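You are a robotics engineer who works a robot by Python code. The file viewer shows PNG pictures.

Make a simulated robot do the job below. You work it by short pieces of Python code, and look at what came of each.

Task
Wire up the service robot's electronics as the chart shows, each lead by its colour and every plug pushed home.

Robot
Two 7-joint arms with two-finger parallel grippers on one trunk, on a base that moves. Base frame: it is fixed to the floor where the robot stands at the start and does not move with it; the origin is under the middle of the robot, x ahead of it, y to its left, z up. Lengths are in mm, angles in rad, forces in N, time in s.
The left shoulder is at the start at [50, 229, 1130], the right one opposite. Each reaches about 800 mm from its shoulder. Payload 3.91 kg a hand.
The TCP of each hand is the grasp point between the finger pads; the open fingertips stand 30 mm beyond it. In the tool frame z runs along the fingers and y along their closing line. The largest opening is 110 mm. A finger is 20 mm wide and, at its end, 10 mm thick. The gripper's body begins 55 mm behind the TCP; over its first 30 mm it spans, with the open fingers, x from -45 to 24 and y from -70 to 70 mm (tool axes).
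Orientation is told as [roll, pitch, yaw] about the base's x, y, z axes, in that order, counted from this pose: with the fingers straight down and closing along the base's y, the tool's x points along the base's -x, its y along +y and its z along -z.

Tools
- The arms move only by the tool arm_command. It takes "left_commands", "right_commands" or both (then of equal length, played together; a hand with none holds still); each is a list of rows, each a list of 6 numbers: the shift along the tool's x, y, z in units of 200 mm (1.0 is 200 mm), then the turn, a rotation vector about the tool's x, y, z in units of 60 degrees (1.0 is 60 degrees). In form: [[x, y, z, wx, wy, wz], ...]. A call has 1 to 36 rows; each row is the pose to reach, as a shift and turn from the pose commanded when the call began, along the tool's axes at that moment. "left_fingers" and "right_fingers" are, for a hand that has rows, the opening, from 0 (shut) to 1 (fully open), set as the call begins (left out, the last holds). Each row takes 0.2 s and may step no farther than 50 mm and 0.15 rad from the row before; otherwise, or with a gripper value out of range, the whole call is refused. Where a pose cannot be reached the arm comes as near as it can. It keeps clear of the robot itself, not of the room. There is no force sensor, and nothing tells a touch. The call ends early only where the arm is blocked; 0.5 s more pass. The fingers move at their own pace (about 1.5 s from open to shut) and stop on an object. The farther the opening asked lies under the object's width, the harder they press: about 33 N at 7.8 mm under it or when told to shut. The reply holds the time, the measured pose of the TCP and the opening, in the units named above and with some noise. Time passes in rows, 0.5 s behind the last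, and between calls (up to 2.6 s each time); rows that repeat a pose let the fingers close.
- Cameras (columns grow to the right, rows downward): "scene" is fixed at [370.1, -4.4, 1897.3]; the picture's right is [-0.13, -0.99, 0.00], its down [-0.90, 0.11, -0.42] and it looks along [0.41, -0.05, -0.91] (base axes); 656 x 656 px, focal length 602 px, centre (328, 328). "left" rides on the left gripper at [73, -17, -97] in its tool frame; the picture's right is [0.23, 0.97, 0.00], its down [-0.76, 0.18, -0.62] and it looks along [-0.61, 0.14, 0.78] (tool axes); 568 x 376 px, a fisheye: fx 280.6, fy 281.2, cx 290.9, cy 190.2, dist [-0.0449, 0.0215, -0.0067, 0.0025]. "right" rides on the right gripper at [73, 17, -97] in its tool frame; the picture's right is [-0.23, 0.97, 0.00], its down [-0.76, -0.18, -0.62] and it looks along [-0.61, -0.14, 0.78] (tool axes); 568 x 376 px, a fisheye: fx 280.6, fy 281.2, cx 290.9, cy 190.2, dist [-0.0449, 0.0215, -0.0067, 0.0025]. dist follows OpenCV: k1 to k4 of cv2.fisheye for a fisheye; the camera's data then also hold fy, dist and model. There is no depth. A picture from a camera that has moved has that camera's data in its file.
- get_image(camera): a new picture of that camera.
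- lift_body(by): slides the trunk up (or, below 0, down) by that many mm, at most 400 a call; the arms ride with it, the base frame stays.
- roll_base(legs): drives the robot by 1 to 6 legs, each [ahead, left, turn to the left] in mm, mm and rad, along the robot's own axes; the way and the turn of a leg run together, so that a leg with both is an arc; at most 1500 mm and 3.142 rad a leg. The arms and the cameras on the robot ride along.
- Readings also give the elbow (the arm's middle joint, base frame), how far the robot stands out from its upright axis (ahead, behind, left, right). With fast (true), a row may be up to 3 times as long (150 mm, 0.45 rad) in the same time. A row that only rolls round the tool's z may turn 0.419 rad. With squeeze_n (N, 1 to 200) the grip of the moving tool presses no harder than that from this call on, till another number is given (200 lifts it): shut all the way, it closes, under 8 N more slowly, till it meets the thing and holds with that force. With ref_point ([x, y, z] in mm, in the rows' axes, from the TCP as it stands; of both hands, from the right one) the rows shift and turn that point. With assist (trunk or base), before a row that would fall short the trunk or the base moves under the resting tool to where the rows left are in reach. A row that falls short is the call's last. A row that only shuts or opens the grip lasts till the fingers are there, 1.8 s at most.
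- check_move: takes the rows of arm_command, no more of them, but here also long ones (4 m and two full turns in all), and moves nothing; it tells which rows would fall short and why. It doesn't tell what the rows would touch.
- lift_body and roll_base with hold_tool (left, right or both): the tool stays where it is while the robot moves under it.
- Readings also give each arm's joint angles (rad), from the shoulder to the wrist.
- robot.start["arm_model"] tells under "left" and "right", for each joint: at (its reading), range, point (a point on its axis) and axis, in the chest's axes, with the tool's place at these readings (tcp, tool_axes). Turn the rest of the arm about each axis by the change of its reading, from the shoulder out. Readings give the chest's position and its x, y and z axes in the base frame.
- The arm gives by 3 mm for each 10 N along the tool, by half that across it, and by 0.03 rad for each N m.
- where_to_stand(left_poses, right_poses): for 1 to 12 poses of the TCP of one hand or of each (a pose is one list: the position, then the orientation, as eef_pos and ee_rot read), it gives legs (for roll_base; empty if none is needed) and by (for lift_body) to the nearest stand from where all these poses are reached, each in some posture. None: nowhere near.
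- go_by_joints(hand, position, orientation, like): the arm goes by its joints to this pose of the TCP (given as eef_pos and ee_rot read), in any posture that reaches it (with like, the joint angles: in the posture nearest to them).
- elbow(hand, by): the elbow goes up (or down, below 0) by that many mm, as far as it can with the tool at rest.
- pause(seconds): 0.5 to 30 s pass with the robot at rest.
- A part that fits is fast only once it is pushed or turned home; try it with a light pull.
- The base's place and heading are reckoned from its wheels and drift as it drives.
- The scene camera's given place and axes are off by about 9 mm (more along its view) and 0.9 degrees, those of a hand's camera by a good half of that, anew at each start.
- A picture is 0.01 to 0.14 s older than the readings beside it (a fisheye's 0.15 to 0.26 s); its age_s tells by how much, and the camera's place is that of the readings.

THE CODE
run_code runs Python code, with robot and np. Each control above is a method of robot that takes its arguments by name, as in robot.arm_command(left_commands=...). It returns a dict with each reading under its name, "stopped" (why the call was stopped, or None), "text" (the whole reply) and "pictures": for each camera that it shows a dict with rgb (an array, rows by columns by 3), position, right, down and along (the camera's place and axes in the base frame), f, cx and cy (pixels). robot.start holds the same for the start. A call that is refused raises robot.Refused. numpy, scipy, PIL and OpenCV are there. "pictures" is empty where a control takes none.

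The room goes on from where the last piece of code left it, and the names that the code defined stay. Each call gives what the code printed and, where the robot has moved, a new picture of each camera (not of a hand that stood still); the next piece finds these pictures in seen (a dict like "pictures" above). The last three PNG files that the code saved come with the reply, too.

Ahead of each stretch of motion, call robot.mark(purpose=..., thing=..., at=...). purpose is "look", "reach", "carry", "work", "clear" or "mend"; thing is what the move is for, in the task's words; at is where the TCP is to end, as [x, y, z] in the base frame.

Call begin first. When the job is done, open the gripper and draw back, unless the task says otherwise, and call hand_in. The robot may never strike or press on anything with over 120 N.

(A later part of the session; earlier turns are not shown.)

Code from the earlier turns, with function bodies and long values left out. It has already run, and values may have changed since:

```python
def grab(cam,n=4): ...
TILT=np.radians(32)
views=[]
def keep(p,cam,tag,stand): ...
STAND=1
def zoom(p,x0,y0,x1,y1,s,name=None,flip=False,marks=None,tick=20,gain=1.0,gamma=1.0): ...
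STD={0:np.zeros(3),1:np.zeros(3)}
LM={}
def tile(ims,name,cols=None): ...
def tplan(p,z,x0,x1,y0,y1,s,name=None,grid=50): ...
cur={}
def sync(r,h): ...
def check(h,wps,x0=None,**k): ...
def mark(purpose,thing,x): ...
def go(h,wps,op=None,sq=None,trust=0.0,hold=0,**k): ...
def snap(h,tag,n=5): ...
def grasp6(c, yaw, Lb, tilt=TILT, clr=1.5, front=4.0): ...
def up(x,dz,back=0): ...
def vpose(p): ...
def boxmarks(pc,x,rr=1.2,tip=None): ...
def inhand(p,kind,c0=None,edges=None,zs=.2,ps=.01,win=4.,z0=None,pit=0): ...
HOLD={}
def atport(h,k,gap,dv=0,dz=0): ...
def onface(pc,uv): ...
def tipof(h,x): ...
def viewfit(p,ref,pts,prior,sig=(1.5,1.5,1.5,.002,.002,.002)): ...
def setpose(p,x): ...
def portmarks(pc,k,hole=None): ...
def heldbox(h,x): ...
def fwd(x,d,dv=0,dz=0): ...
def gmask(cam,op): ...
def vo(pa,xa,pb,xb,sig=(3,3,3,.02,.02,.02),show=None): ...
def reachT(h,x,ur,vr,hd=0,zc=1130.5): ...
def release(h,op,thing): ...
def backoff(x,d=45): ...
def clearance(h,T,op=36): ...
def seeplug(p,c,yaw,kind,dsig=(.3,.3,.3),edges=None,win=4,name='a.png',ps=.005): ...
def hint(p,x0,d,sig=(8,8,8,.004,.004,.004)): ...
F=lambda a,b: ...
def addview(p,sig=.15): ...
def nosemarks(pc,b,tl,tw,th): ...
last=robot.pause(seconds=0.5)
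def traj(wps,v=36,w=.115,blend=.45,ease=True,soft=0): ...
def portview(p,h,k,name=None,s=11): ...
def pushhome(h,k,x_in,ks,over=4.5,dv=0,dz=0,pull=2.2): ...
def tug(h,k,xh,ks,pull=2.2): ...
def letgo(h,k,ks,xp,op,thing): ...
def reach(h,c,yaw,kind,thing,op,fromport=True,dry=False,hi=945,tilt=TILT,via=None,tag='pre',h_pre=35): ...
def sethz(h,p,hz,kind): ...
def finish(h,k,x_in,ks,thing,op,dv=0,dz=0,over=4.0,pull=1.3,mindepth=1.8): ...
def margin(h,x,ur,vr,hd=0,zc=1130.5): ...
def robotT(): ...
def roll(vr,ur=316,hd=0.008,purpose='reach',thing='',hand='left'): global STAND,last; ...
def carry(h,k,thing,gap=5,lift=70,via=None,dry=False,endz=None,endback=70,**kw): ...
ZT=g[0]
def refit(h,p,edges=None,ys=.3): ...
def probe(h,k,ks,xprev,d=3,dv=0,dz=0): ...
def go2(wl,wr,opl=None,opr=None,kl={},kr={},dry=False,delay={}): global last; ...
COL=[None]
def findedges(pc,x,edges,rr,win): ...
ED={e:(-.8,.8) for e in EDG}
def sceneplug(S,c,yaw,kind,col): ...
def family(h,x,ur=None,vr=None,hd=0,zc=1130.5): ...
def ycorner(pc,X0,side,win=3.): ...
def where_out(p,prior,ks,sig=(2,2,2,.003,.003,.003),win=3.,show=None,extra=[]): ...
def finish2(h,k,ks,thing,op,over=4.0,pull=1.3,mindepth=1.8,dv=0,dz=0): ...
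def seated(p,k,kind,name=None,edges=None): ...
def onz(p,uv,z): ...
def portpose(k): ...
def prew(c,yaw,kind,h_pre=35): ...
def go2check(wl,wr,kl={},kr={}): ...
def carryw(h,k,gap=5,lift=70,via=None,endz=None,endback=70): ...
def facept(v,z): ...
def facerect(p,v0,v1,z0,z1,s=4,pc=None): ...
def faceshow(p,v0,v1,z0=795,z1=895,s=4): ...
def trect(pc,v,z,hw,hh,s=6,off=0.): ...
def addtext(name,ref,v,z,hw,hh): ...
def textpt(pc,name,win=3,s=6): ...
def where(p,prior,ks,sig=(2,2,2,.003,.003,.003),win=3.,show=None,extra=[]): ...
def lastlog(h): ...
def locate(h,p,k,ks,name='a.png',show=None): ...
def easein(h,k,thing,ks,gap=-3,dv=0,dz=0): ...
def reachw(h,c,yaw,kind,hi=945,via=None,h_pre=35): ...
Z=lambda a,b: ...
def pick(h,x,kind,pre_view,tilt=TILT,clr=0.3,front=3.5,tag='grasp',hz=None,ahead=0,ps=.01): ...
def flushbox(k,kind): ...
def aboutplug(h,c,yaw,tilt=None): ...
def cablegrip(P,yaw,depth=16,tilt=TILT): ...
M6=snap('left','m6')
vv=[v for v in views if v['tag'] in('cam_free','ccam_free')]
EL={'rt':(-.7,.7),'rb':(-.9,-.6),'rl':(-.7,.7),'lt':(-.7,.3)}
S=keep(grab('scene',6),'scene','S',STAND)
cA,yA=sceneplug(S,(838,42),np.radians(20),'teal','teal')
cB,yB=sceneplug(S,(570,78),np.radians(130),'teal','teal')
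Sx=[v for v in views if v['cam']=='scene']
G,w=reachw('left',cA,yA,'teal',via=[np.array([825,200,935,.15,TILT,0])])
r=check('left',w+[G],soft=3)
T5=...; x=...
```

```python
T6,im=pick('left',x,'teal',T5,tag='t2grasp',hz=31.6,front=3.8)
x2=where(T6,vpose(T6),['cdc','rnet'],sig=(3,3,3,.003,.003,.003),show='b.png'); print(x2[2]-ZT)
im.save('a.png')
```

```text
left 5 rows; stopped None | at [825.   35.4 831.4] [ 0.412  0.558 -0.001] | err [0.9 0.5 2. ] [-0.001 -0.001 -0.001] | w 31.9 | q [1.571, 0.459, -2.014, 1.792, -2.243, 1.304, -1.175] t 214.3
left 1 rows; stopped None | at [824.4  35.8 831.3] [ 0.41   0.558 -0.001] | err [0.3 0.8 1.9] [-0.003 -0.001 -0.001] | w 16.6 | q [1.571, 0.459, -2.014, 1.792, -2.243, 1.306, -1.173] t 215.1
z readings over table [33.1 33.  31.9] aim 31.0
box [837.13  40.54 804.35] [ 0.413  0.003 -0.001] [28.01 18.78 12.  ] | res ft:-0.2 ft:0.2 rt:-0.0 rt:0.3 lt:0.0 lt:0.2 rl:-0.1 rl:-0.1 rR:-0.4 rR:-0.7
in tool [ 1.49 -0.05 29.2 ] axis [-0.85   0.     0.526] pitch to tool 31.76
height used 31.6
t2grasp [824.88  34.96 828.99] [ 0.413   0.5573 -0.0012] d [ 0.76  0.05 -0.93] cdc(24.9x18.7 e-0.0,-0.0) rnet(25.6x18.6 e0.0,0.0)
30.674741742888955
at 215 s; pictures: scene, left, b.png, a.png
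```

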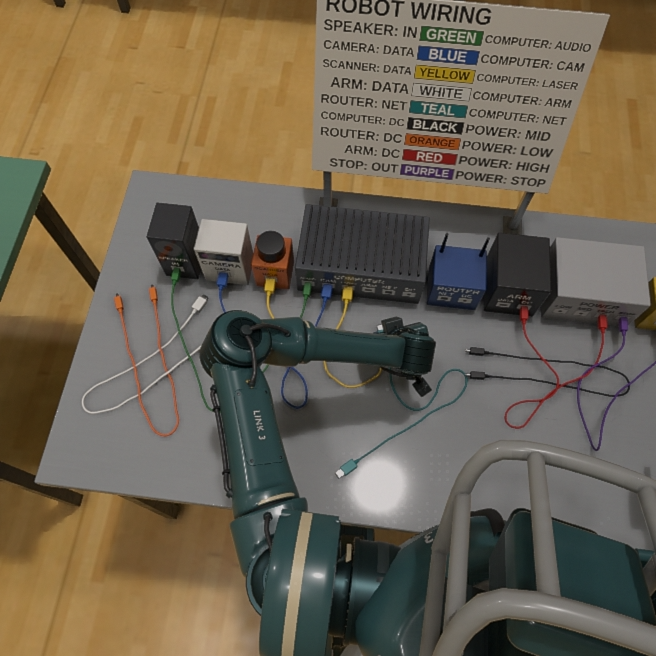

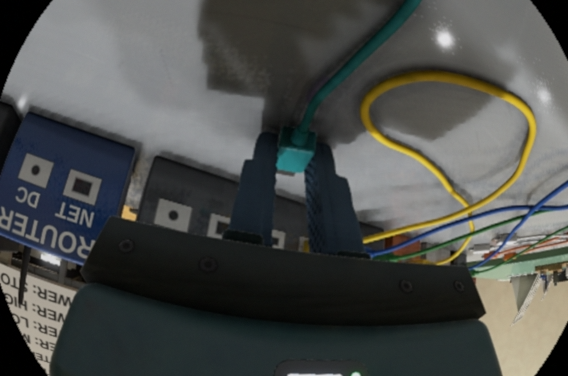

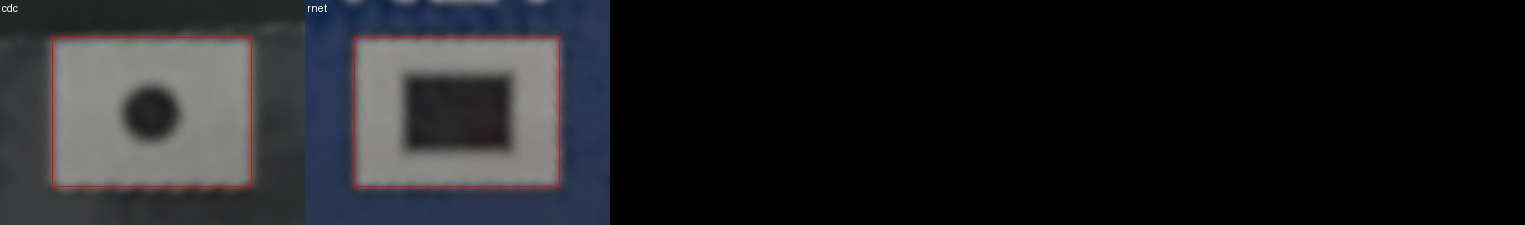

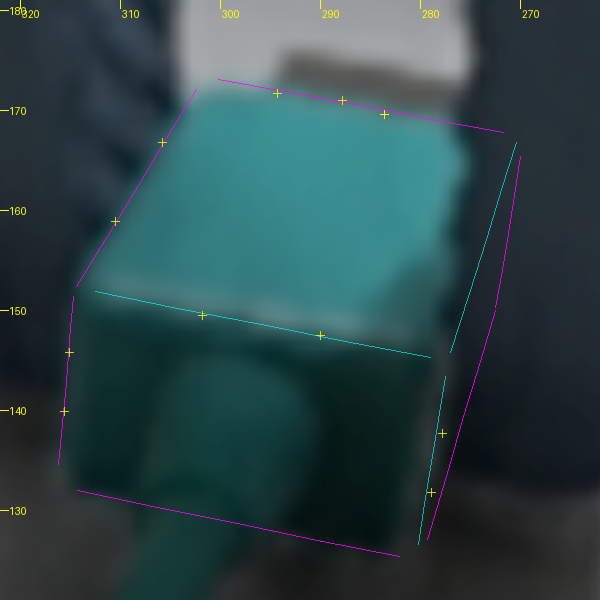

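```python
HOLD['left']['c'][1]=.4; cur['left'][:3]=vpose(T6)[:3]
T1=atport('left','cnet',5); x0=cur['left'].copy()
m=up(T1,0,24); w=[up(x0,20,-3),m,T1]
mark('carry','teal plug to COMPUTER NET',atport('left','cnet',-12))
go('left',w,v=16,blend=.45,soft=4)
T7=snap('left','cnet_port3')
KS=['cdc','rnet','rdc','#audio']
xl=locate('left',T7,'cnet',KS)
H2,im=refit('left',T7); im.save('c.png')
```

```text
left 11 rows; stopped None | at [874.6  38.9 861.6] [ 0.009  0.556 -0.002] | err [-0.5 -1.7 -1.1] [ 0.001  0.002 -0.002] | w 16.6 | q [1.665, 0.546, -2.035, 1.721, -2.159, 1.0, -1.682] t 217.4
cnet_port3 [873.71  40.89 860.13] [0.0075 0.5556 0.001 ] d [-0.18  2.49 -0.27] audio[0.91] e-0.0,0.0 cdc(24.9x18.3) e0.0,-0.0 rnet(25.5x18.4) e-0.1,-0.0 rdc(25.4x18.5) e0.0,0.0
cnet_port3 [873.71  40.89 860.14] [0.0075 0.5555 0.001 ] d [0.   0.   0.01] audio[0.91] e-0.0,0.0 cdc(24.9x18.3) e0.0,-0.0 rnet(25.5x18.4) e-0.1,-0.0 rdc(25.4x18.5) e0.0,0.0
tip-port [-6.36  0.3  -2.52]
box [887.6   41.3  834.55] [0.008 0.007 0.001] [28.01 17.99 12.04] | res ft:-0.1 ft:-0.0 rt:-0.2 rt:0.1 lt:-0.0 lt:0.1 rl:-0.0 rl:-0.3 rb:0.1 rb:0.3
in tool [ 1.7   0.28 29.07] was [ 1.49  0.4  29.2 ] pitch to tool 31.43
at 217 s; pictures: scene, left, a.png, c.png
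```

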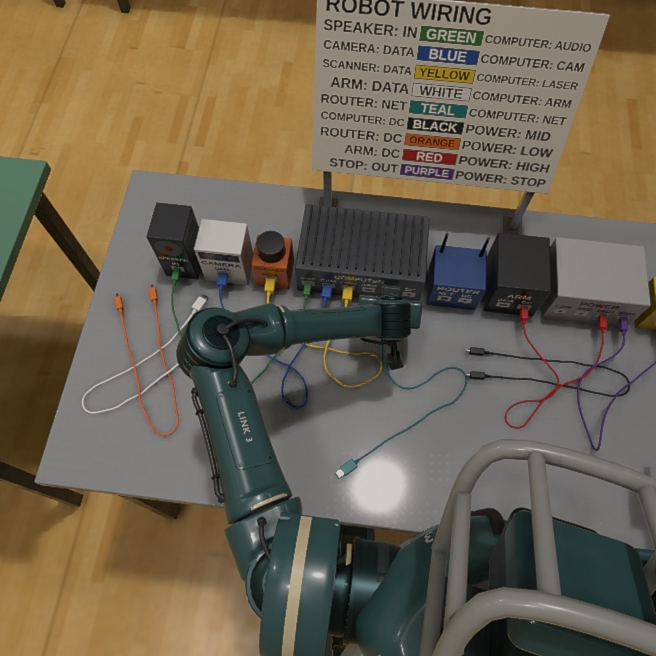

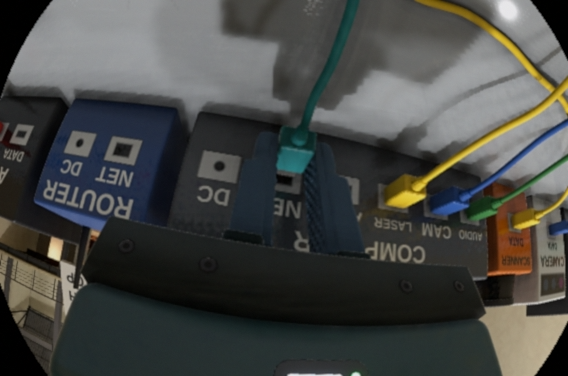

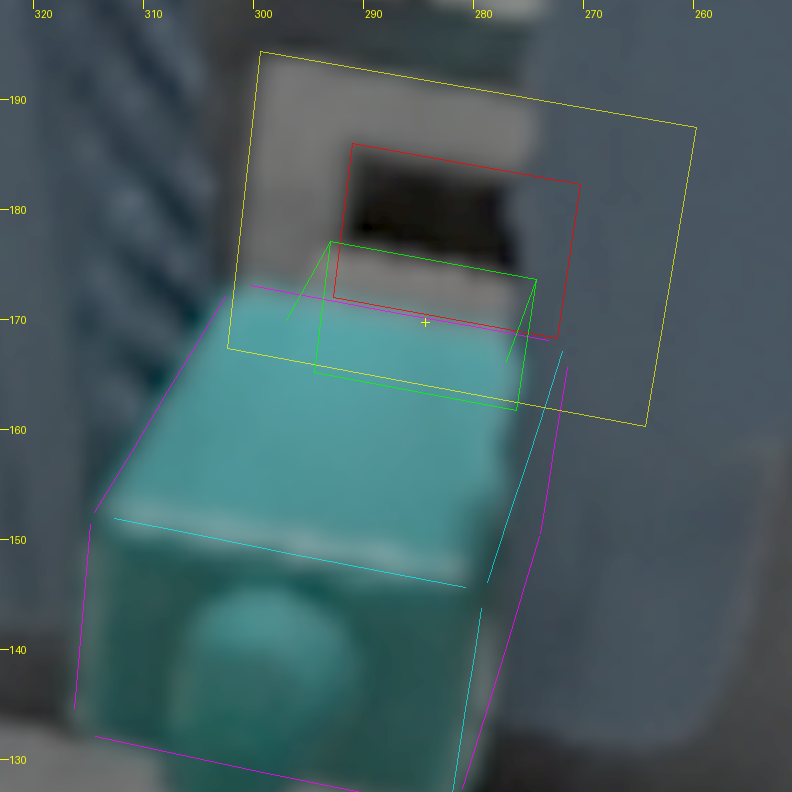

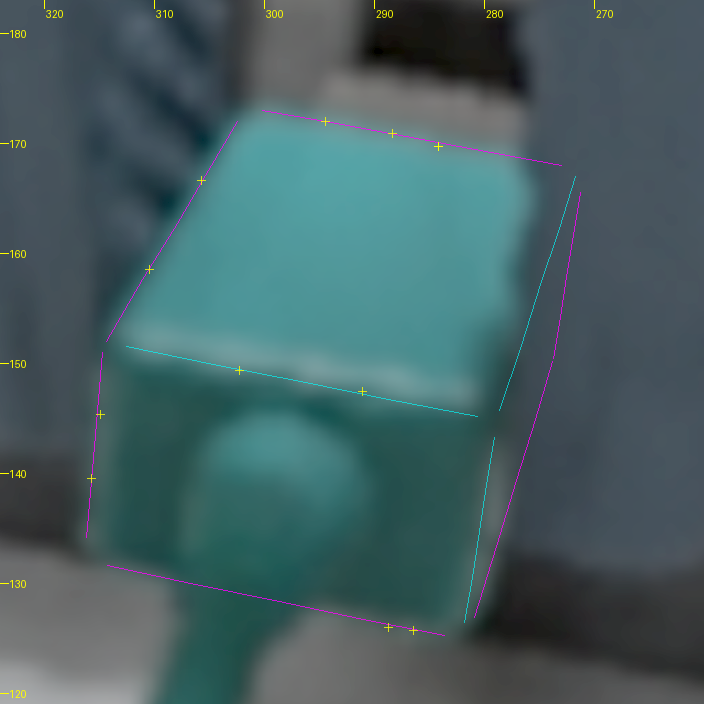

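```python
HOLD['left']['c'][1]=.6
def autoin(h,k,ks,thing,op,dv=0,dz=0,gap=-3.5,over=4.5,pull=1.6):
    p,xi=easein(h,k,thing,ks,gap=gap,dv=dv,dz=dz)
    e=tipof(h,xi)-LM['P_'+k]-[0,dv,dz]
    if e[0]>2.0 and abs(e[1])<.9 and abs(e[2])<.9:
        cur[h][0]=xi[0]+.3*(cur[h][0]-xi[0])
        return finish(h,k,xi,ks,thing,op,dv=-.5*e[1],dz=-.5*e[2],over=over,pull=pull),xi
    portview(p,h,k,'a.png'); return None,xi
ok,xi=autoin('left','cnet',KS,'teal plug into COMPUTER NET',30); print(ok)
```

```text
left 7 rows; stopped None | at [882.8  40.4 864.8] [ 0.007  0.549 -0.002] | err [-0.8 -0.1  2.1] [-0.001 -0.005 -0.002] | w 16.6 | q [1.667, 0.534, -2.028, 1.681, -2.128, 0.991, -1.721] t 218.9
cnet_in [883.14  40.77 862.92] [0.0076 0.5509 0.0008] d [-0.05  0.35 -0.83] audio[0.92] e-0.0,0.0 cdc(25.0x18.3) e0.0,-0.0 rnet(25.5x18.4) e-0.0,-0.0 rdc(25.4x18.4) e0.0,0.0
tip-port [2.94 0.37 0.07] off aim [-0.465  0.3    0.214  0.    -0.003  0.001]
left 6 rows; stopped None | at [891.8  39.  865.3] [0.01  0.542 0.003] | err [-4.8 -1.4  2.6] [ 0.003 -0.012  0.003] | w 16.6 | q [1.662, 0.515, -2.021, 1.628, -2.094, 0.981, -1.761] t 220.2
cnet_home [892.17  40.4  862.86] [0.0079 0.5533 0.0028] d [ 0.07 -0.13  0.15] audio[0.91] e-0.0,0.1 cdc(25.2x18.2) e0.0,-0.1 rnet(25.6x18.3) e-0.0,0.0 rdc(25.4x18.3) e0.0,0.0
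HOME tip-port [12.04  0.07  0.11] held back [ 4.431 -0.023 -0.191 -0.001  0.001 -0.003]
left 4 rows; stopped None | at [891.6  39.  864.9] [ 0.01   0.554 -0.002] | err [ 1.  -1.3  2.2] [ 0.002 -0.    -0.002] | w 16.6 | q [1.662, 0.522, -2.023, 1.642, -2.117, 0.981, -1.744] t 221.1
cnet_pull [892.74  40.41 862.82] [0.0084 0.5527 0.001 ] d [ 0.57  0.01 -0.04] audio[0.91] e-0.0,0.0 cdc(25.2x18.3) e0.0,-0.0 rnet(25.5x18.4) e-0.0,0.0 rdc(25.4x18.4) e0.0,0.0
PULL tip-port [12.6   0.06  0.05] moved [ 0.56 -0.01 -0.07] cmd-actual [-2.171 -0.078 -0.151 -0.001  0.002 -0.001]
left 1 rows; stopped None | at [890.7  39.5 865.1] [ 0.01   0.554 -0.002] | err [ 0.2 -0.8  2.4] [ 0.002 -0.    -0.002] | w 29.6 | q [1.663, 0.522, -2.021, 1.646, -2.117, 0.983, -1.742] t 221.7
cnet_free [891.33  40.63 864.3 ] [ 0.0042  0.5533 -0.0009] d [0.76 0.3  1.64] audio[0.92] e-0.0,0.0 cdc(24.2x18.4) e0.1,-0.0 rnet(25.6x18.5) e-0.3,-0.0 rdc(25.7x18.5) e0.1,0.1
sprang [-1.412  0.219  1.487 -0.004  0.001 -0.002]
True
at 222 s; pictures: scene, left, a.png
```

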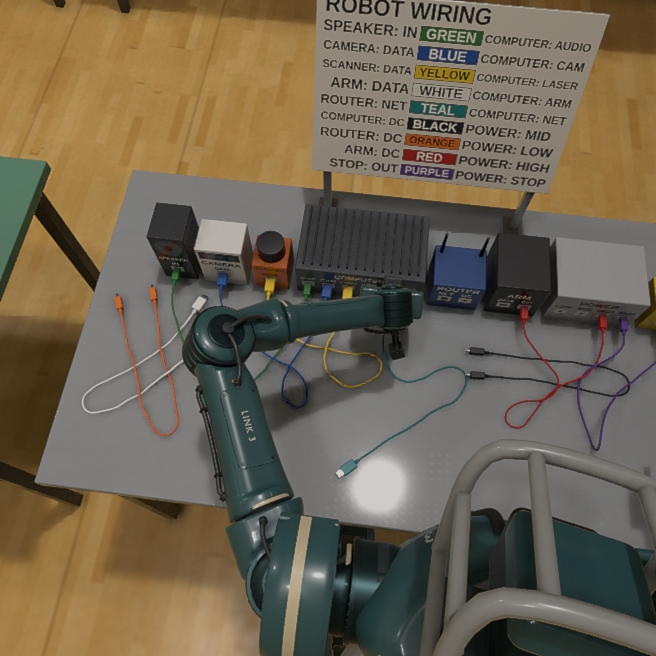

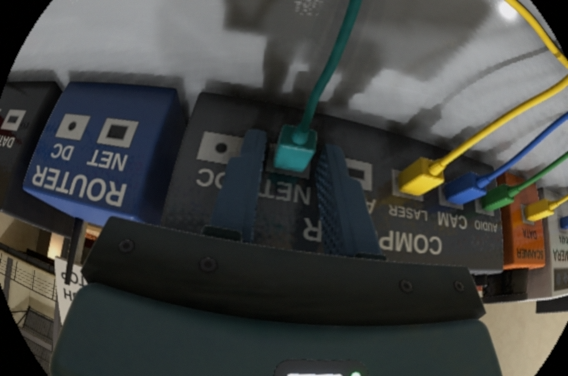

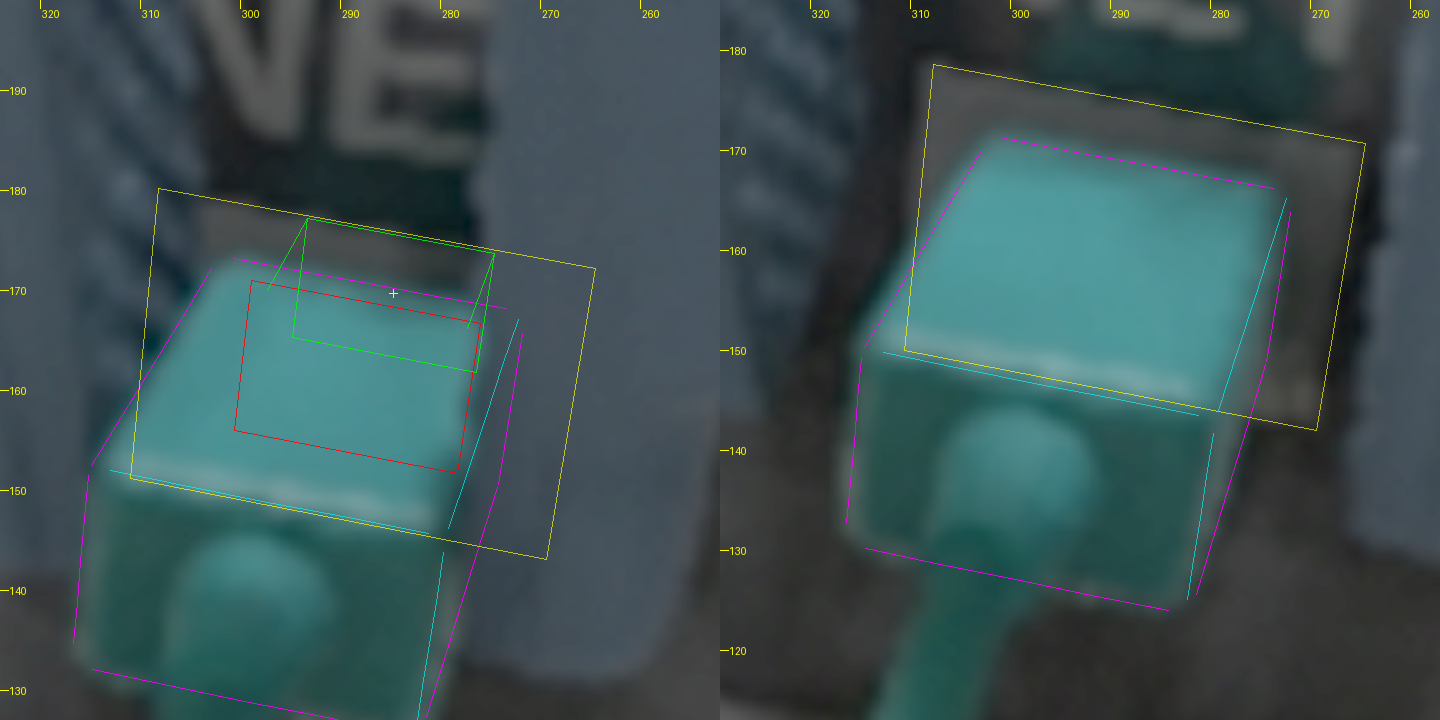

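```python
S=keep(grab('scene',6),'scene','S',STAND)
tplan(S,ZT+5,620,940,-480,80,2.6,'a.png',50)
cKA,yKA=sceneplug(S,(831,-143),np.radians(92),'dc','black'); print(cKA,np.degrees(yKA))
cKB,yKB=sceneplug(S,(781,-145),np.radians(92),'dc','black'); print(cKB,np.degrees(yKB))
print(robotT())
x0=cur['left'].copy(); b=backoff(x0,70); b[3]+=.04
W=np.array([800,-170+122,935,1.55,TILT,0])
w=[b,W]; check('left',w); clearance('left',traj([x0]+w),30)
print(last['text'][:1500])
```

```text
[ 829.3497079  -146.60074711] 88.92396296066691
[ 779.98863636 -146.28991759] 95.45863422645576
(np.float64(319.4341677107798), np.float64(-93.70015437035191), np.float64(-0.0024269010729643034))
16 rows: every row is in reach
to faces [13 24 32 38 43 48 53 57 62 67 64 78 84 90 92 89] | body over table 96 | tips [ 46  61  71  78  83  87  91  94  96  99 101 102 104 105 106 106]
time_s: 221.7
left_eef_pos: [878.2, -181.5, 865.1]
left_ee_rot: [-0.002, -0.554, -0.24]
left_gripper_width: 29.6
left_joint angles: [1.663, 0.522, -2.021, 1.646, -2.117, 0.983, -1.742]
left_elbow: [700.0, 104.0, 1148.1]
right_eef_pos: [517.9, -623.3, 989.5]
right_ee_rot: [-0.008, -0.554, -0.247]
right_gripper_width: 28.2
right_joint angles: [2.231, 1.936, -2.005, 2.471, -1.864, 1.398, -2.574]
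right_elbow: [141.7, -673.9, 1063.3]
left joints allow a turn about the tool's z of: [1.396, -5.411]
trunk travel left (down, up): [-349.0, 154.0]
robot x, y, heading: [287.7, -168.7, -0.253]
stands out: [596.0, 295.0, 439.0, 592.0]
chest position: [291.7, -168.9, 1128.3]
chest axes: [[0.9687, -0.2481, -0.0001], [0.2481, 0.9687, 0.0], [0.0001, 0.0, 1.0]]
at 222 s; pictures: scene, a.png
```

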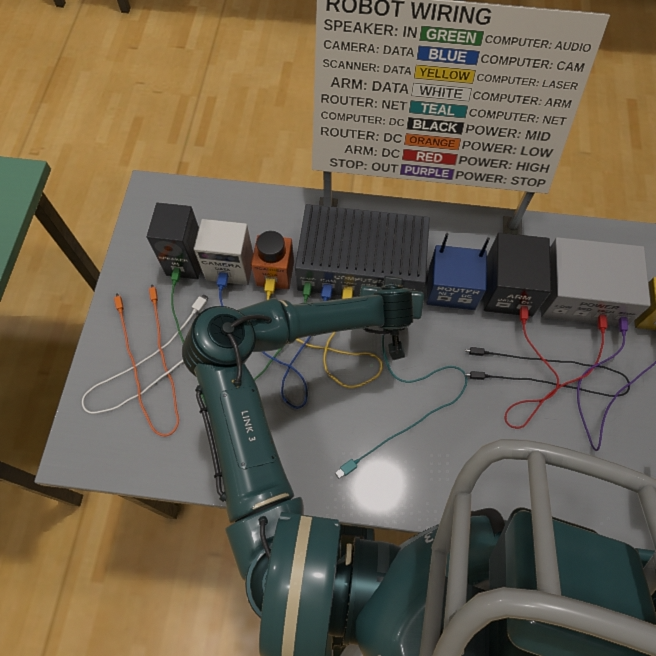

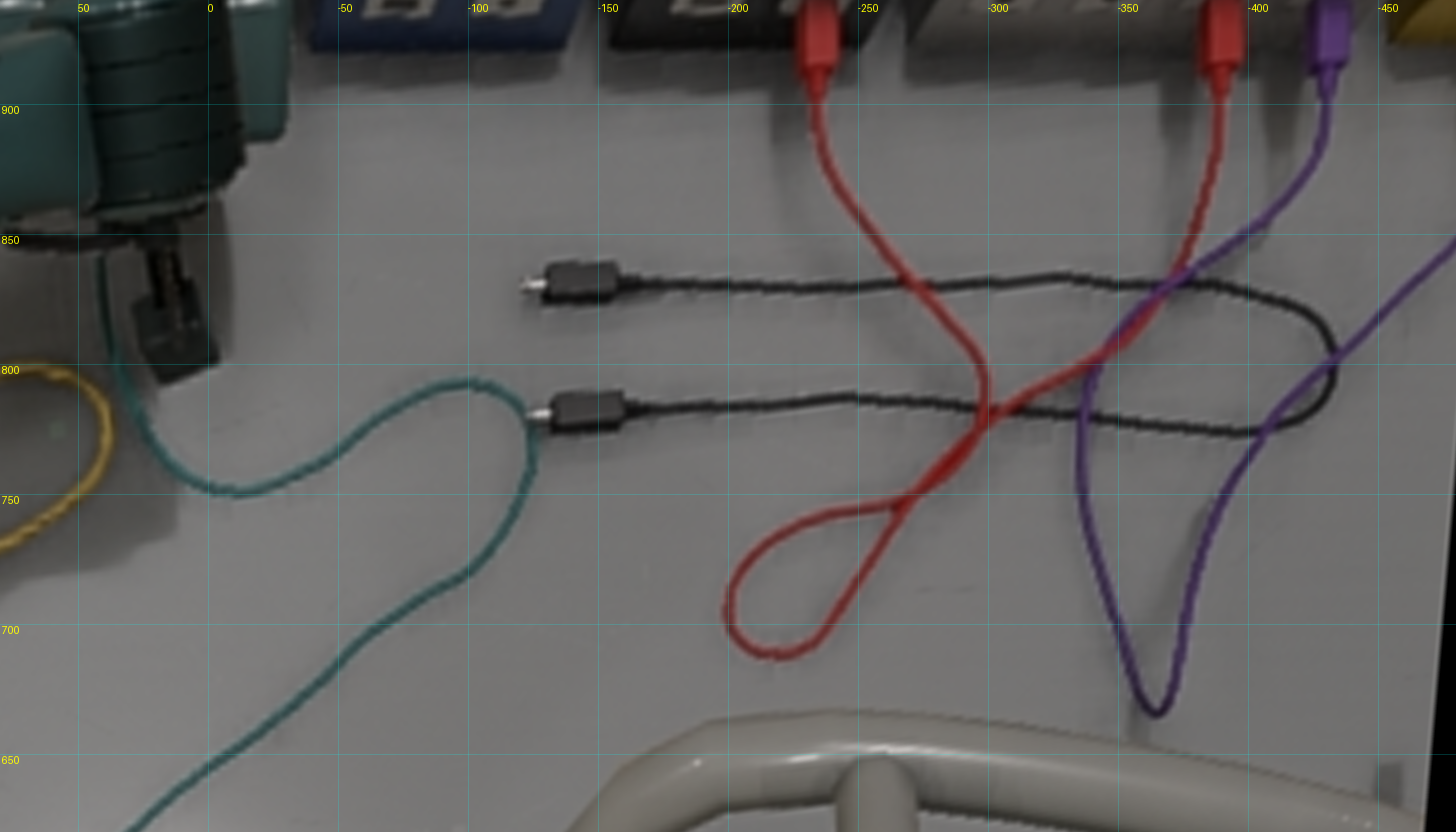

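```python
GK=grasp6(cKA,1.58,28)
mark('reach','black plug',GK)
go('left',w,op=28)
roll(-213,ur=318,purpose='reach',thing='black plug',hand='left')
K0=snap('left','k0'); zoom(K0,0,0,568,290,2.7,'c.png',True)
```

```text
left 16 rows; stopped None | at [799.  -46.9 936.6] [1.554 0.555 0.001] | err [-1.   1.1  1.6] [ 0.004 -0.004  0.001] | w 27.8 | q [1.784, -0.019, -1.979, 1.271, -1.44, 1.77, -0.384] t 225.4
stopped None robot [ 319.774 -215.211   -0.005] t 227.3 {'left': array([ 799.70445531, -170.61472285,  936.        ,    1.55362869,    0.5560009 ,    0.00169875]), 'right': array([ 649.97178633, -597.47289349,  990.4       ,   -0.00311555,    0.55501097,   -0.00594929])}
at 227 s; pictures: scene, right, left, c.png
```

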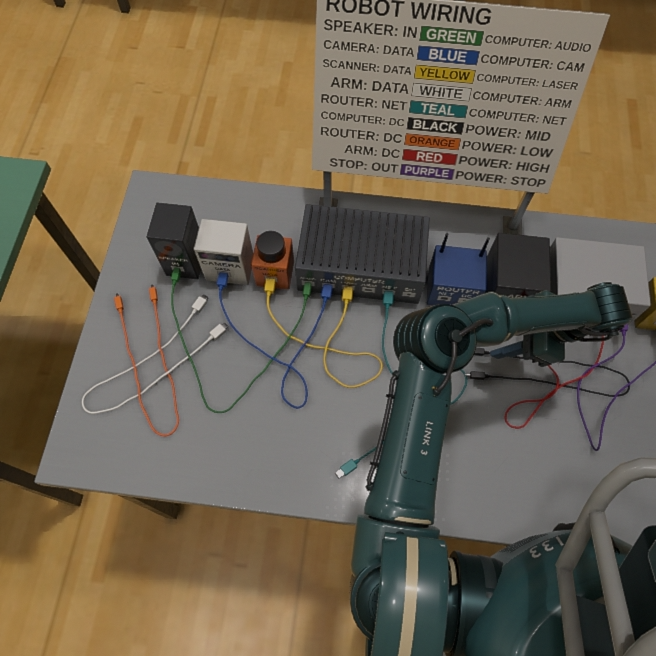

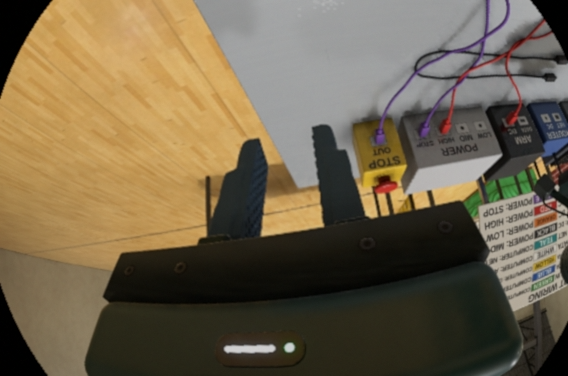

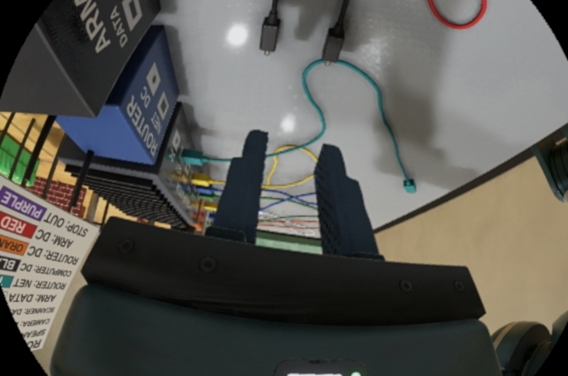

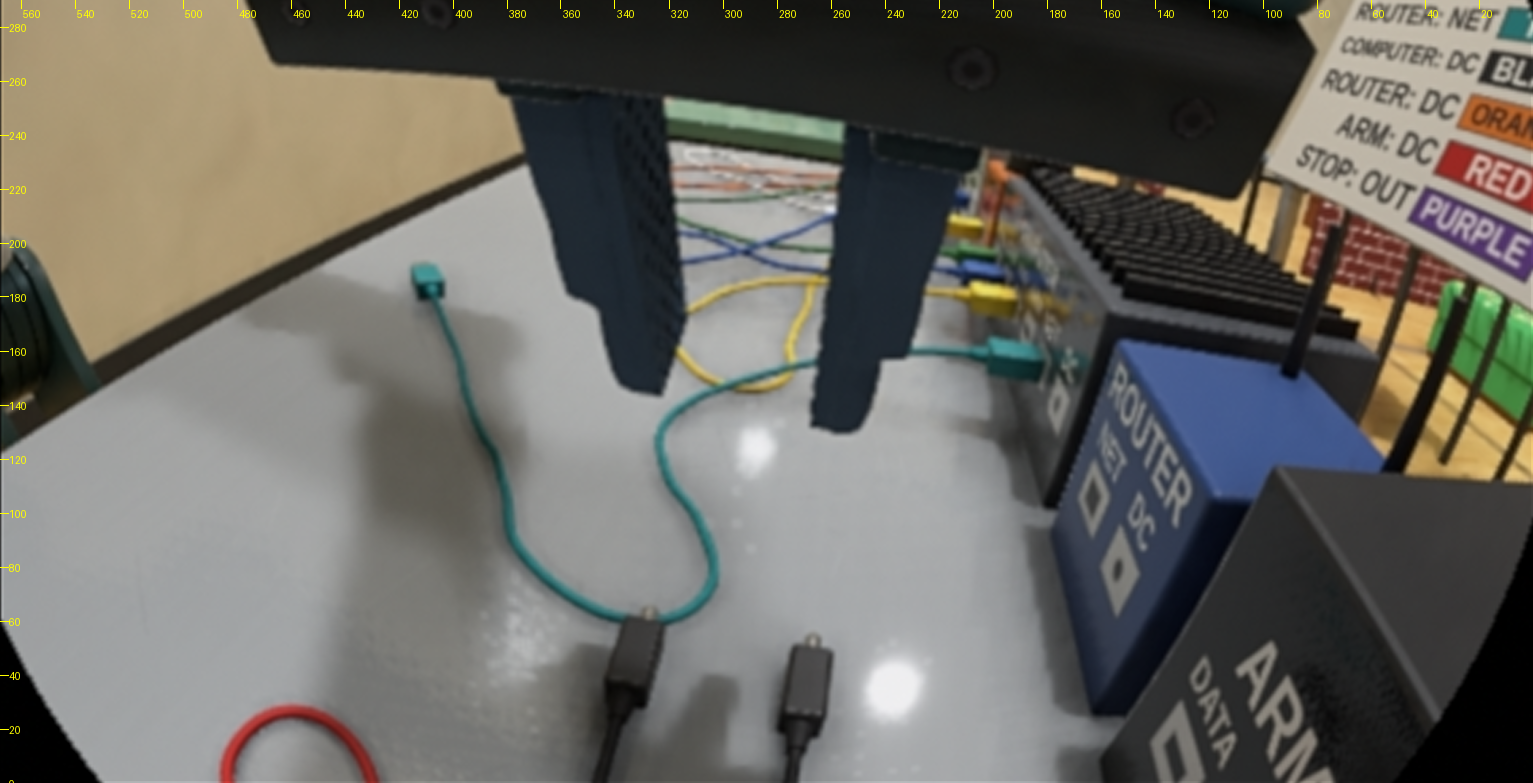

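```python
K0r=snap('right','k0r')
def tie(ps,apply=True):
    D=[]
    for p,ks in ps:
        p.pop('n',None); x0=vpose(p); x=where(p,x0,ks,sig=(6,6,2,.006,.003,.003)); x=where(p,x,ks,sig=(6,6,2,.006,.003,.003),show='b%d.png'%len(D)); D.append((x0,x,p)); print((x-x0).round(4))
    dth=np.mean([x[3]-x0[3] for x0,x,p in D])
    if apply:
        STD[STAND][2]+=dth
        d=[]
        for x0,x,p in D: p.pop('n',None); d.append((x-vpose(p))[:2])
        STD[STAND][:2]+=np.mean(d,0)
        for x0,x,p in D: p.pop('n',None); print('left over',(x-vpose(p)).round(3)); setpose(p,x)
        for h in('left','right'): cur[h]=sync(last,h)
        print(np.round(robotT(),3))
tie([(K0,['rnet','rdc','cdc']),(K0r,['low*','mid*','rdc'])],apply=False)
```

```text
k0 [ 802.71 -168.62  934.2 ] [1.5558 0.5537 0.0007] d [ 3.11  0.53 -1.65] rnet(25.7x18.6 e-0.0,0.0) rdc(25.3x18.5 e-0.0,0.0) cdc(25.7x18.6 e0.1,-0.1)
k0 [ 802.88 -168.48  934.09] [1.5565 0.5535 0.0007] d [ 0.16  0.14 -0.1 ] rnet(25.7x18.6 e-0.0,0.0) rdc(25.3x18.4 e0.0,-0.0) cdc(25.8x18.6 e0.0,-0.0)
[ 3.2783  0.6709 -1.758   0.0049 -0.0026  0.0003]
k0r [ 648.87 -595.46  989.11] [ 0.0004  0.5513 -0.0053] d [-1.38  1.57  0.21] low(5.9x5.7 e-0.0,0.0) mid(5.7x5.5 e-0.0,-0.0) rdc(26.5x18.9 e0.0,0.0)
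k0r [ 648.8  -595.48  989.1 ] [ 0.0003  0.5512 -0.0052] d [-0.07 -0.02 -0.01] low(5.9x5.7 e-0.0,0.0) mid(5.7x5.5 e0.0,-0.0) rdc(26.5x18.9 e0.0,-0.0)
[-1.4483  1.5487  0.2048  0.0003  0.0001  0.0008]
at 227 s; pictures: b0.png, b1.png
```

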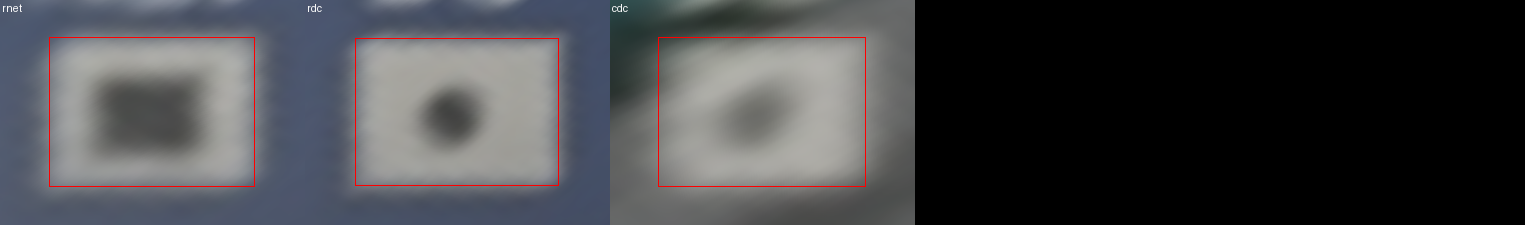

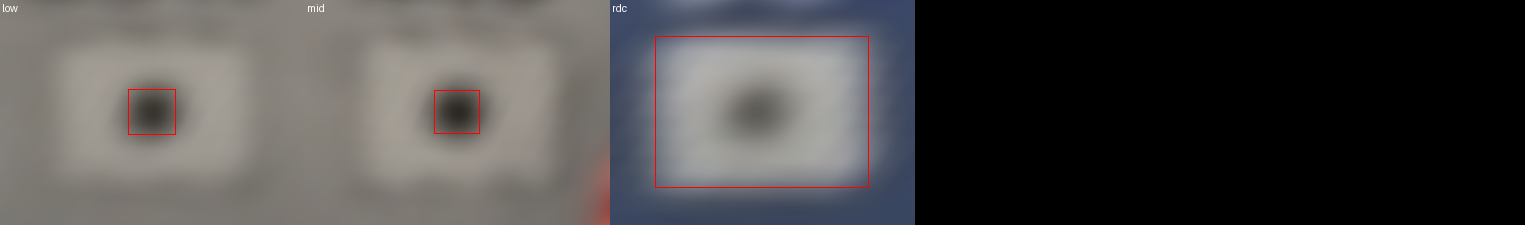

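```python
COL[0]=None
x,im=seeplug(K0,cKA,1.58,'dc',edges=ED); x,im=seeplug(K0,x[:2],x[3],'dc',edges=ED)
xb,im2=seeplug(K0,cKB,1.62,'dc',edges=ED); xb,im2=seeplug(K0,xb[:2],xb[3],'dc',edges=ED); tile([im,im2],'a.png')
cur['left']=vpose(K0); cur['left'][2]+=.8
G=grasp6(x[:2],x[3]-.05,28); w=[up(G,60,10),up(G,33,7)]
check('left',w+[G],soft=3); clearance('left',traj([cur['left']]+w+[G],soft=3),28)
```

```text
box [ 830.65 -143.28  804.29] [ 1.57  -0.001 -0.001] [27.61 12.63 11.83] | res ft:0.1 ft:0.1 rt:-0.3 rt:0.1 rb:-0.2 rb:-0.1 lt:0.8 lt:0.7 Rt:-0.2 Rt:0.0 lb:-0.2 lb:0.0 rl:-0.0 rl:0.3 rR:0.1 rR:-0.0 fl:-0.0 fl:-0.0
box [ 830.65 -143.26  804.27] [ 1.569 -0.001 -0.001] [27.61 12.63 11.83] | res ft:0.1 ft:0.1 rt:-0.3 rt:0.1 rb:-0.2 rb:-0.1 lt:0.8 lt:0.7 Rt:-0.2 Rt:0.0 lb:-0.2 lb:0.0 rl:-0.0 rl:0.3 rR:0.1 rR:-0.0 fl:-0.0 fl:-0.0
box [ 781.62 -145.97  804.27] [ 1.661 -0.001  0.002] [27.47 12.63 11.82] | res ft:0.2 ft:0.1 rt:-0.2 rt:-0.4 rb:-0.2 rb:0.7 lt:0.1 lt:-0.1 Rt:-1.6 Rt:-1.4 Rb:0.6 Rb:0.1 rl:-0.1 rl:0.1 rR:-0.1 rR:-0.7 fR:0.1 fR:-0.1
box [ 781.62 -145.97  804.27] [ 1.662 -0.001  0.002] [27.48 12.64 11.81] | res ft:0.2 ft:0.1 rt:-0.2 rt:-0.4 rb:-0.2 rb:0.7 lt:0.1 lt:-0.1 Rt:-1.6 Rt:-1.4 Rb:0.6 Rb:0.1 rl:-0.1 rl:0.1 rR:-0.1 rR:-0.6 fR:0.1 fR:-0.2
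9 rows: every row is in reach
to faces [43 33 20 20 19 19 19 19 19] | body over table 51 | tips [96 77 51 27 11  2  2  2  2]
at 227 s; pictures: scene, a.png
```

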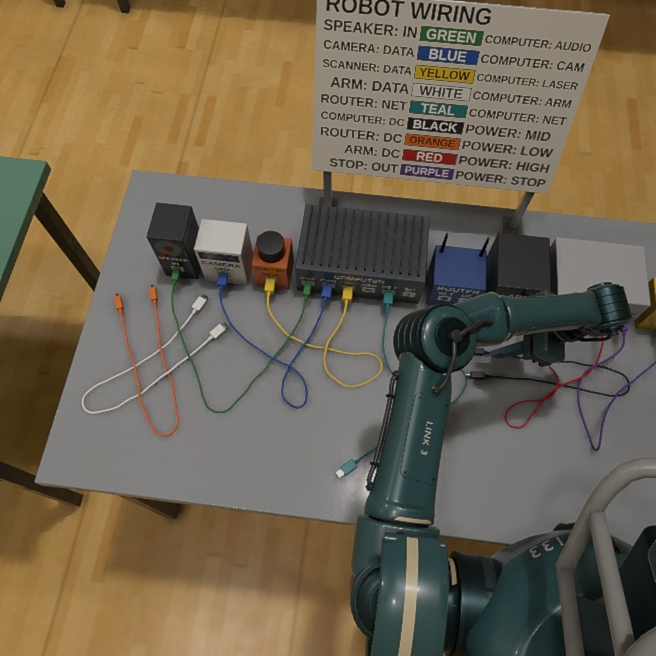

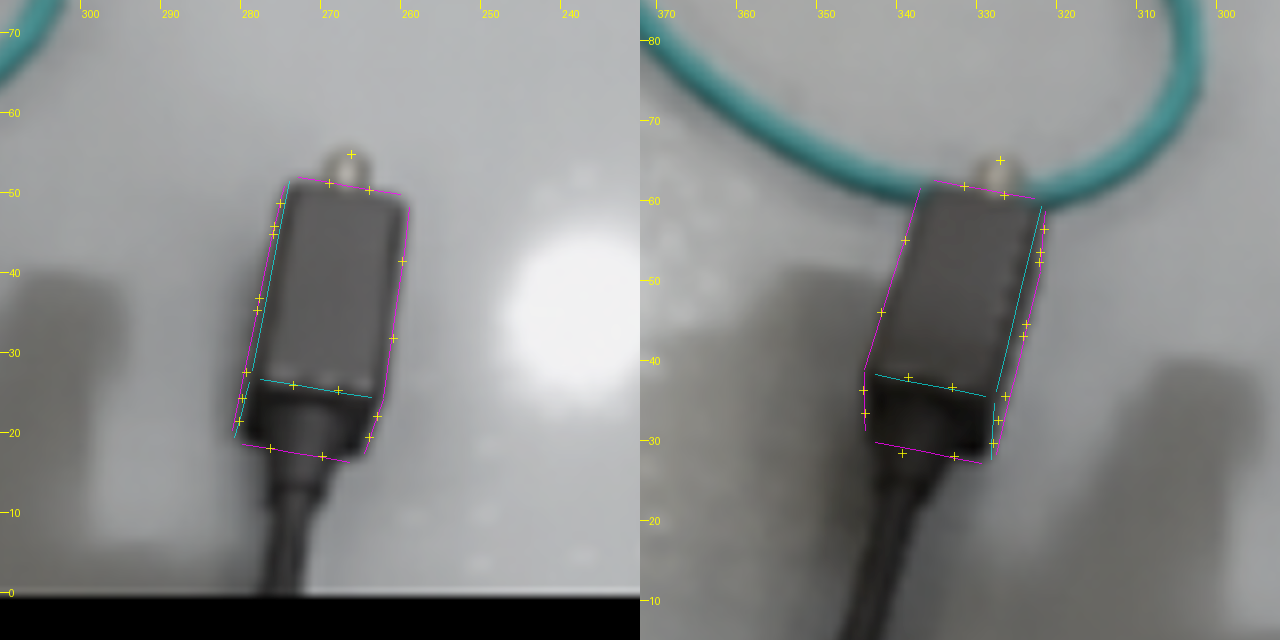

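```python
go('left',w,soft=3)
K1=snap('left','k1pre')
x1=where(K1,cur['left'],['rnet','rdc'],sig=(3,3,3,.003,.003,.003))
x,im=seeplug(K1,x[:2],x[3],'dc',edges=ED); x,im=seeplug(K1,x[:2],x[3],'dc',edges=ED)
im.save('a.png'); zoom(K1,0,0,568,376,2.4,'c.png',True)
```

```text
left 8 rows; stopped None | at [ 827.1 -166.7  866.4] [1.518 0.557 0.001] | err [-2.5 -2.1  2.8] [-0.001 -0.002  0.001] | w 27.8 | q [1.635, -0.079, -2.058, 1.091, -1.538, 1.663, -0.487] t 229.0
k1pre [ 829.77 -166.16  864.64] [1.5183 0.5552 0.0008] d [ 2.68  0.54 -1.76] rnet(25.7x18.5 e0.0,-0.1) rdc(25.3x18.5 e-0.0,0.1)
box [ 830.31 -143.99  804.26] [ 1.589 -0.001  0.001] [27.86 12.55 11.9 ] | res ft:0.0 ft:0.1 rt:-0.2 rt:0.0 rb:0.2 rb:-0.4 lt:0.1 lt:-0.1 Rt:-0.9 Rt:-0.7 Rb:0.4 Rb:0.1 rl:-0.1 rl:0.1 rR:-0.2 rR:-0.3 fR:0.1 fR:-0.0
box [ 830.31 -144.    804.27] [ 1.589 -0.001  0.001] [27.85 12.55 11.9 ] | res ft:0.0 ft:0.1 rt:-0.2 rt:-0.0 rb:0.2 rb:-0.4 lt:0.1 lt:-0.1 Rt:-0.9 Rt:-0.7 Rb:0.4 Rb:0.1 rl:-0.1 rl:0.1 rR:-0.2 rR:-0.3 fR:0.1 fR:-0.0
at 229 s; pictures: scene, left, a.png, c.png
```

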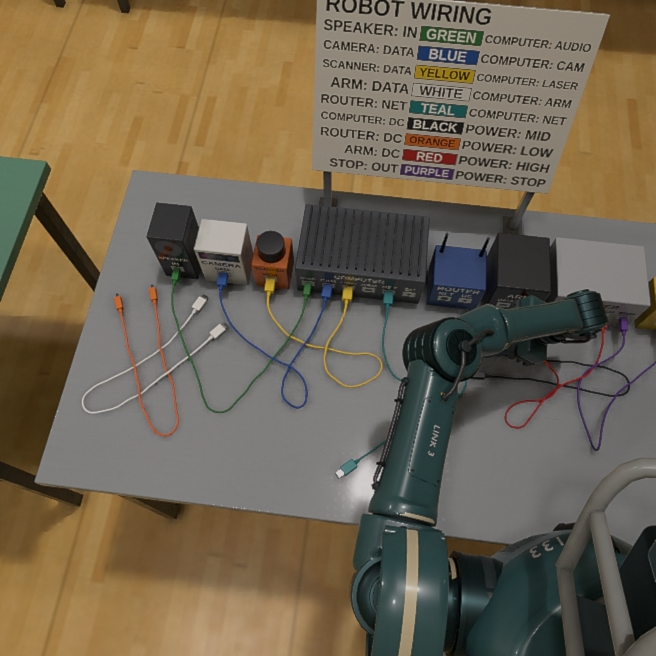

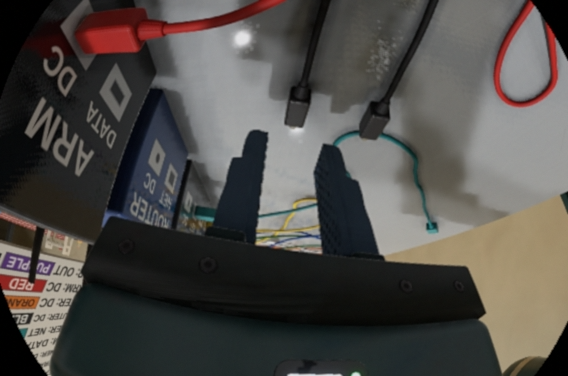

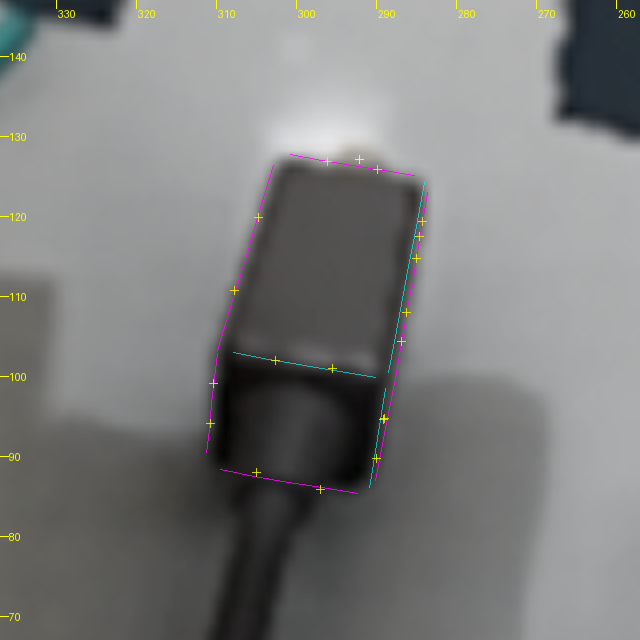

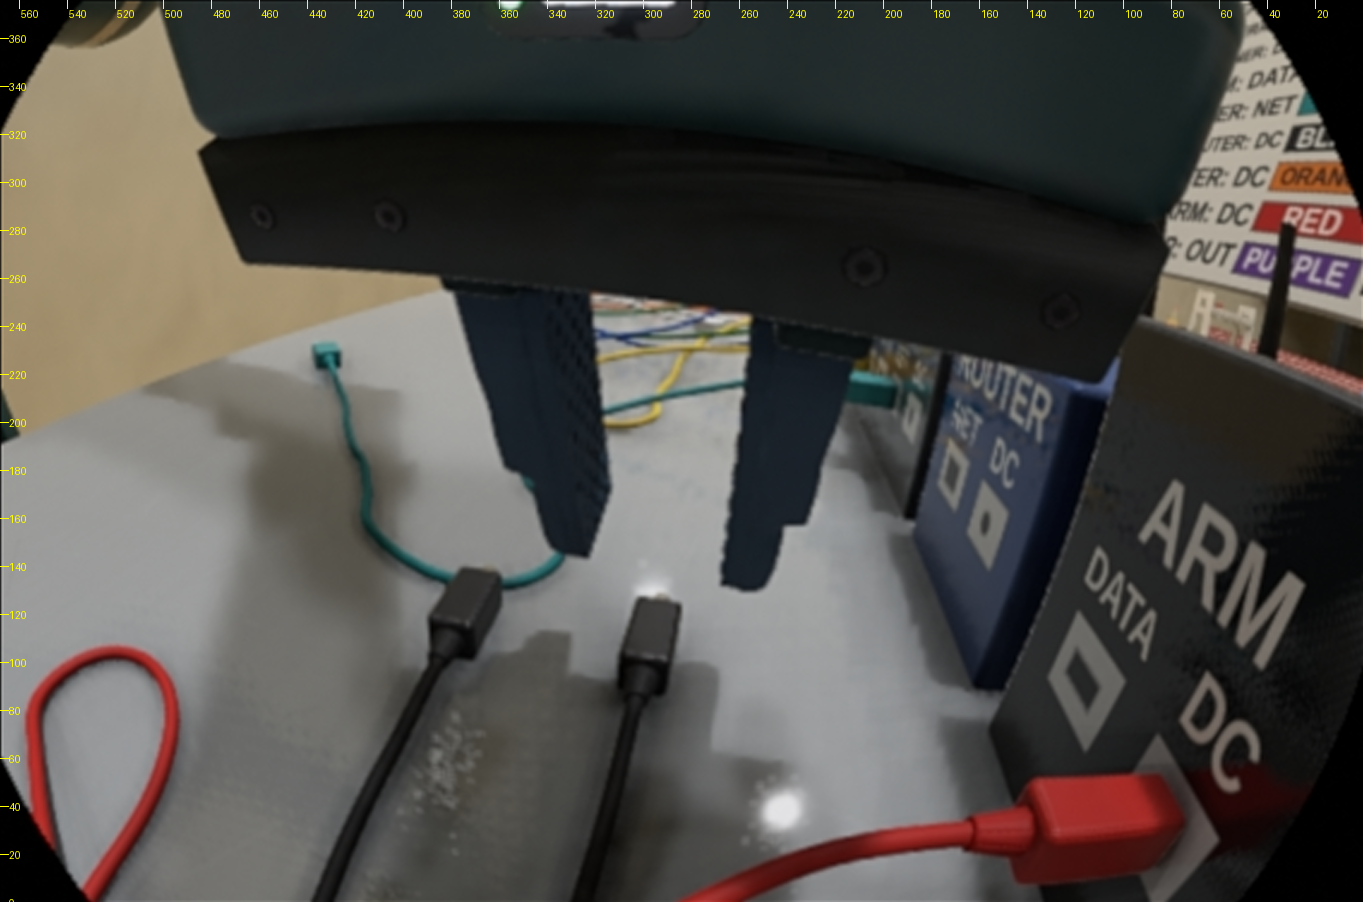

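```python
xx=x.copy(); xx[3]=1.55
K2,im=pick('left',xx,'dc',K1,tag='k1grasp',hz=31.6,front=3.8)
im.save('a.png'); zoom(K2,0,0,568,290,2.7,'c.png',True)
```

```text
left 5 rows; stopped None | at [ 827.  -157.2  831.1] [ 1.55   0.569 -0.003] | err [-3.   1.   1.7] [-0.     0.01  -0.003] | w 27.9 | q [1.566, -0.086, -2.094, 1.047, -1.569, 1.623, -0.466] t 230.2
left 1 rows; stopped None | at [ 826.7 -157.7  831.1] [ 1.549  0.569 -0.001] | err [-3.3  0.5  1.7] [-0.001  0.01  -0.001] | w 12.2 | q [1.566, -0.087, -2.094, 1.044, -1.567, 1.625, -0.466] t 231.0
z readings over table [32.8 32.8 30.8] aim 31.0
box [ 830.29 -142.73  804.31] [ 1.55  -0.002 -0.001] [27.98 12.47 12.  ] | res ft:0.1 ft:-0.0 rt:-0.2 rt:-0.0 lt:-1.1 lt:0.9 rl:0.4 rl:0.0 rR:0.0 rR:0.1
in tool [ 0.72  0.08 29.89] axis [-0.842  0.     0.539] pitch to tool 32.61
height used 31.6
at 231 s; pictures: scene, left, a.png, c.png
```

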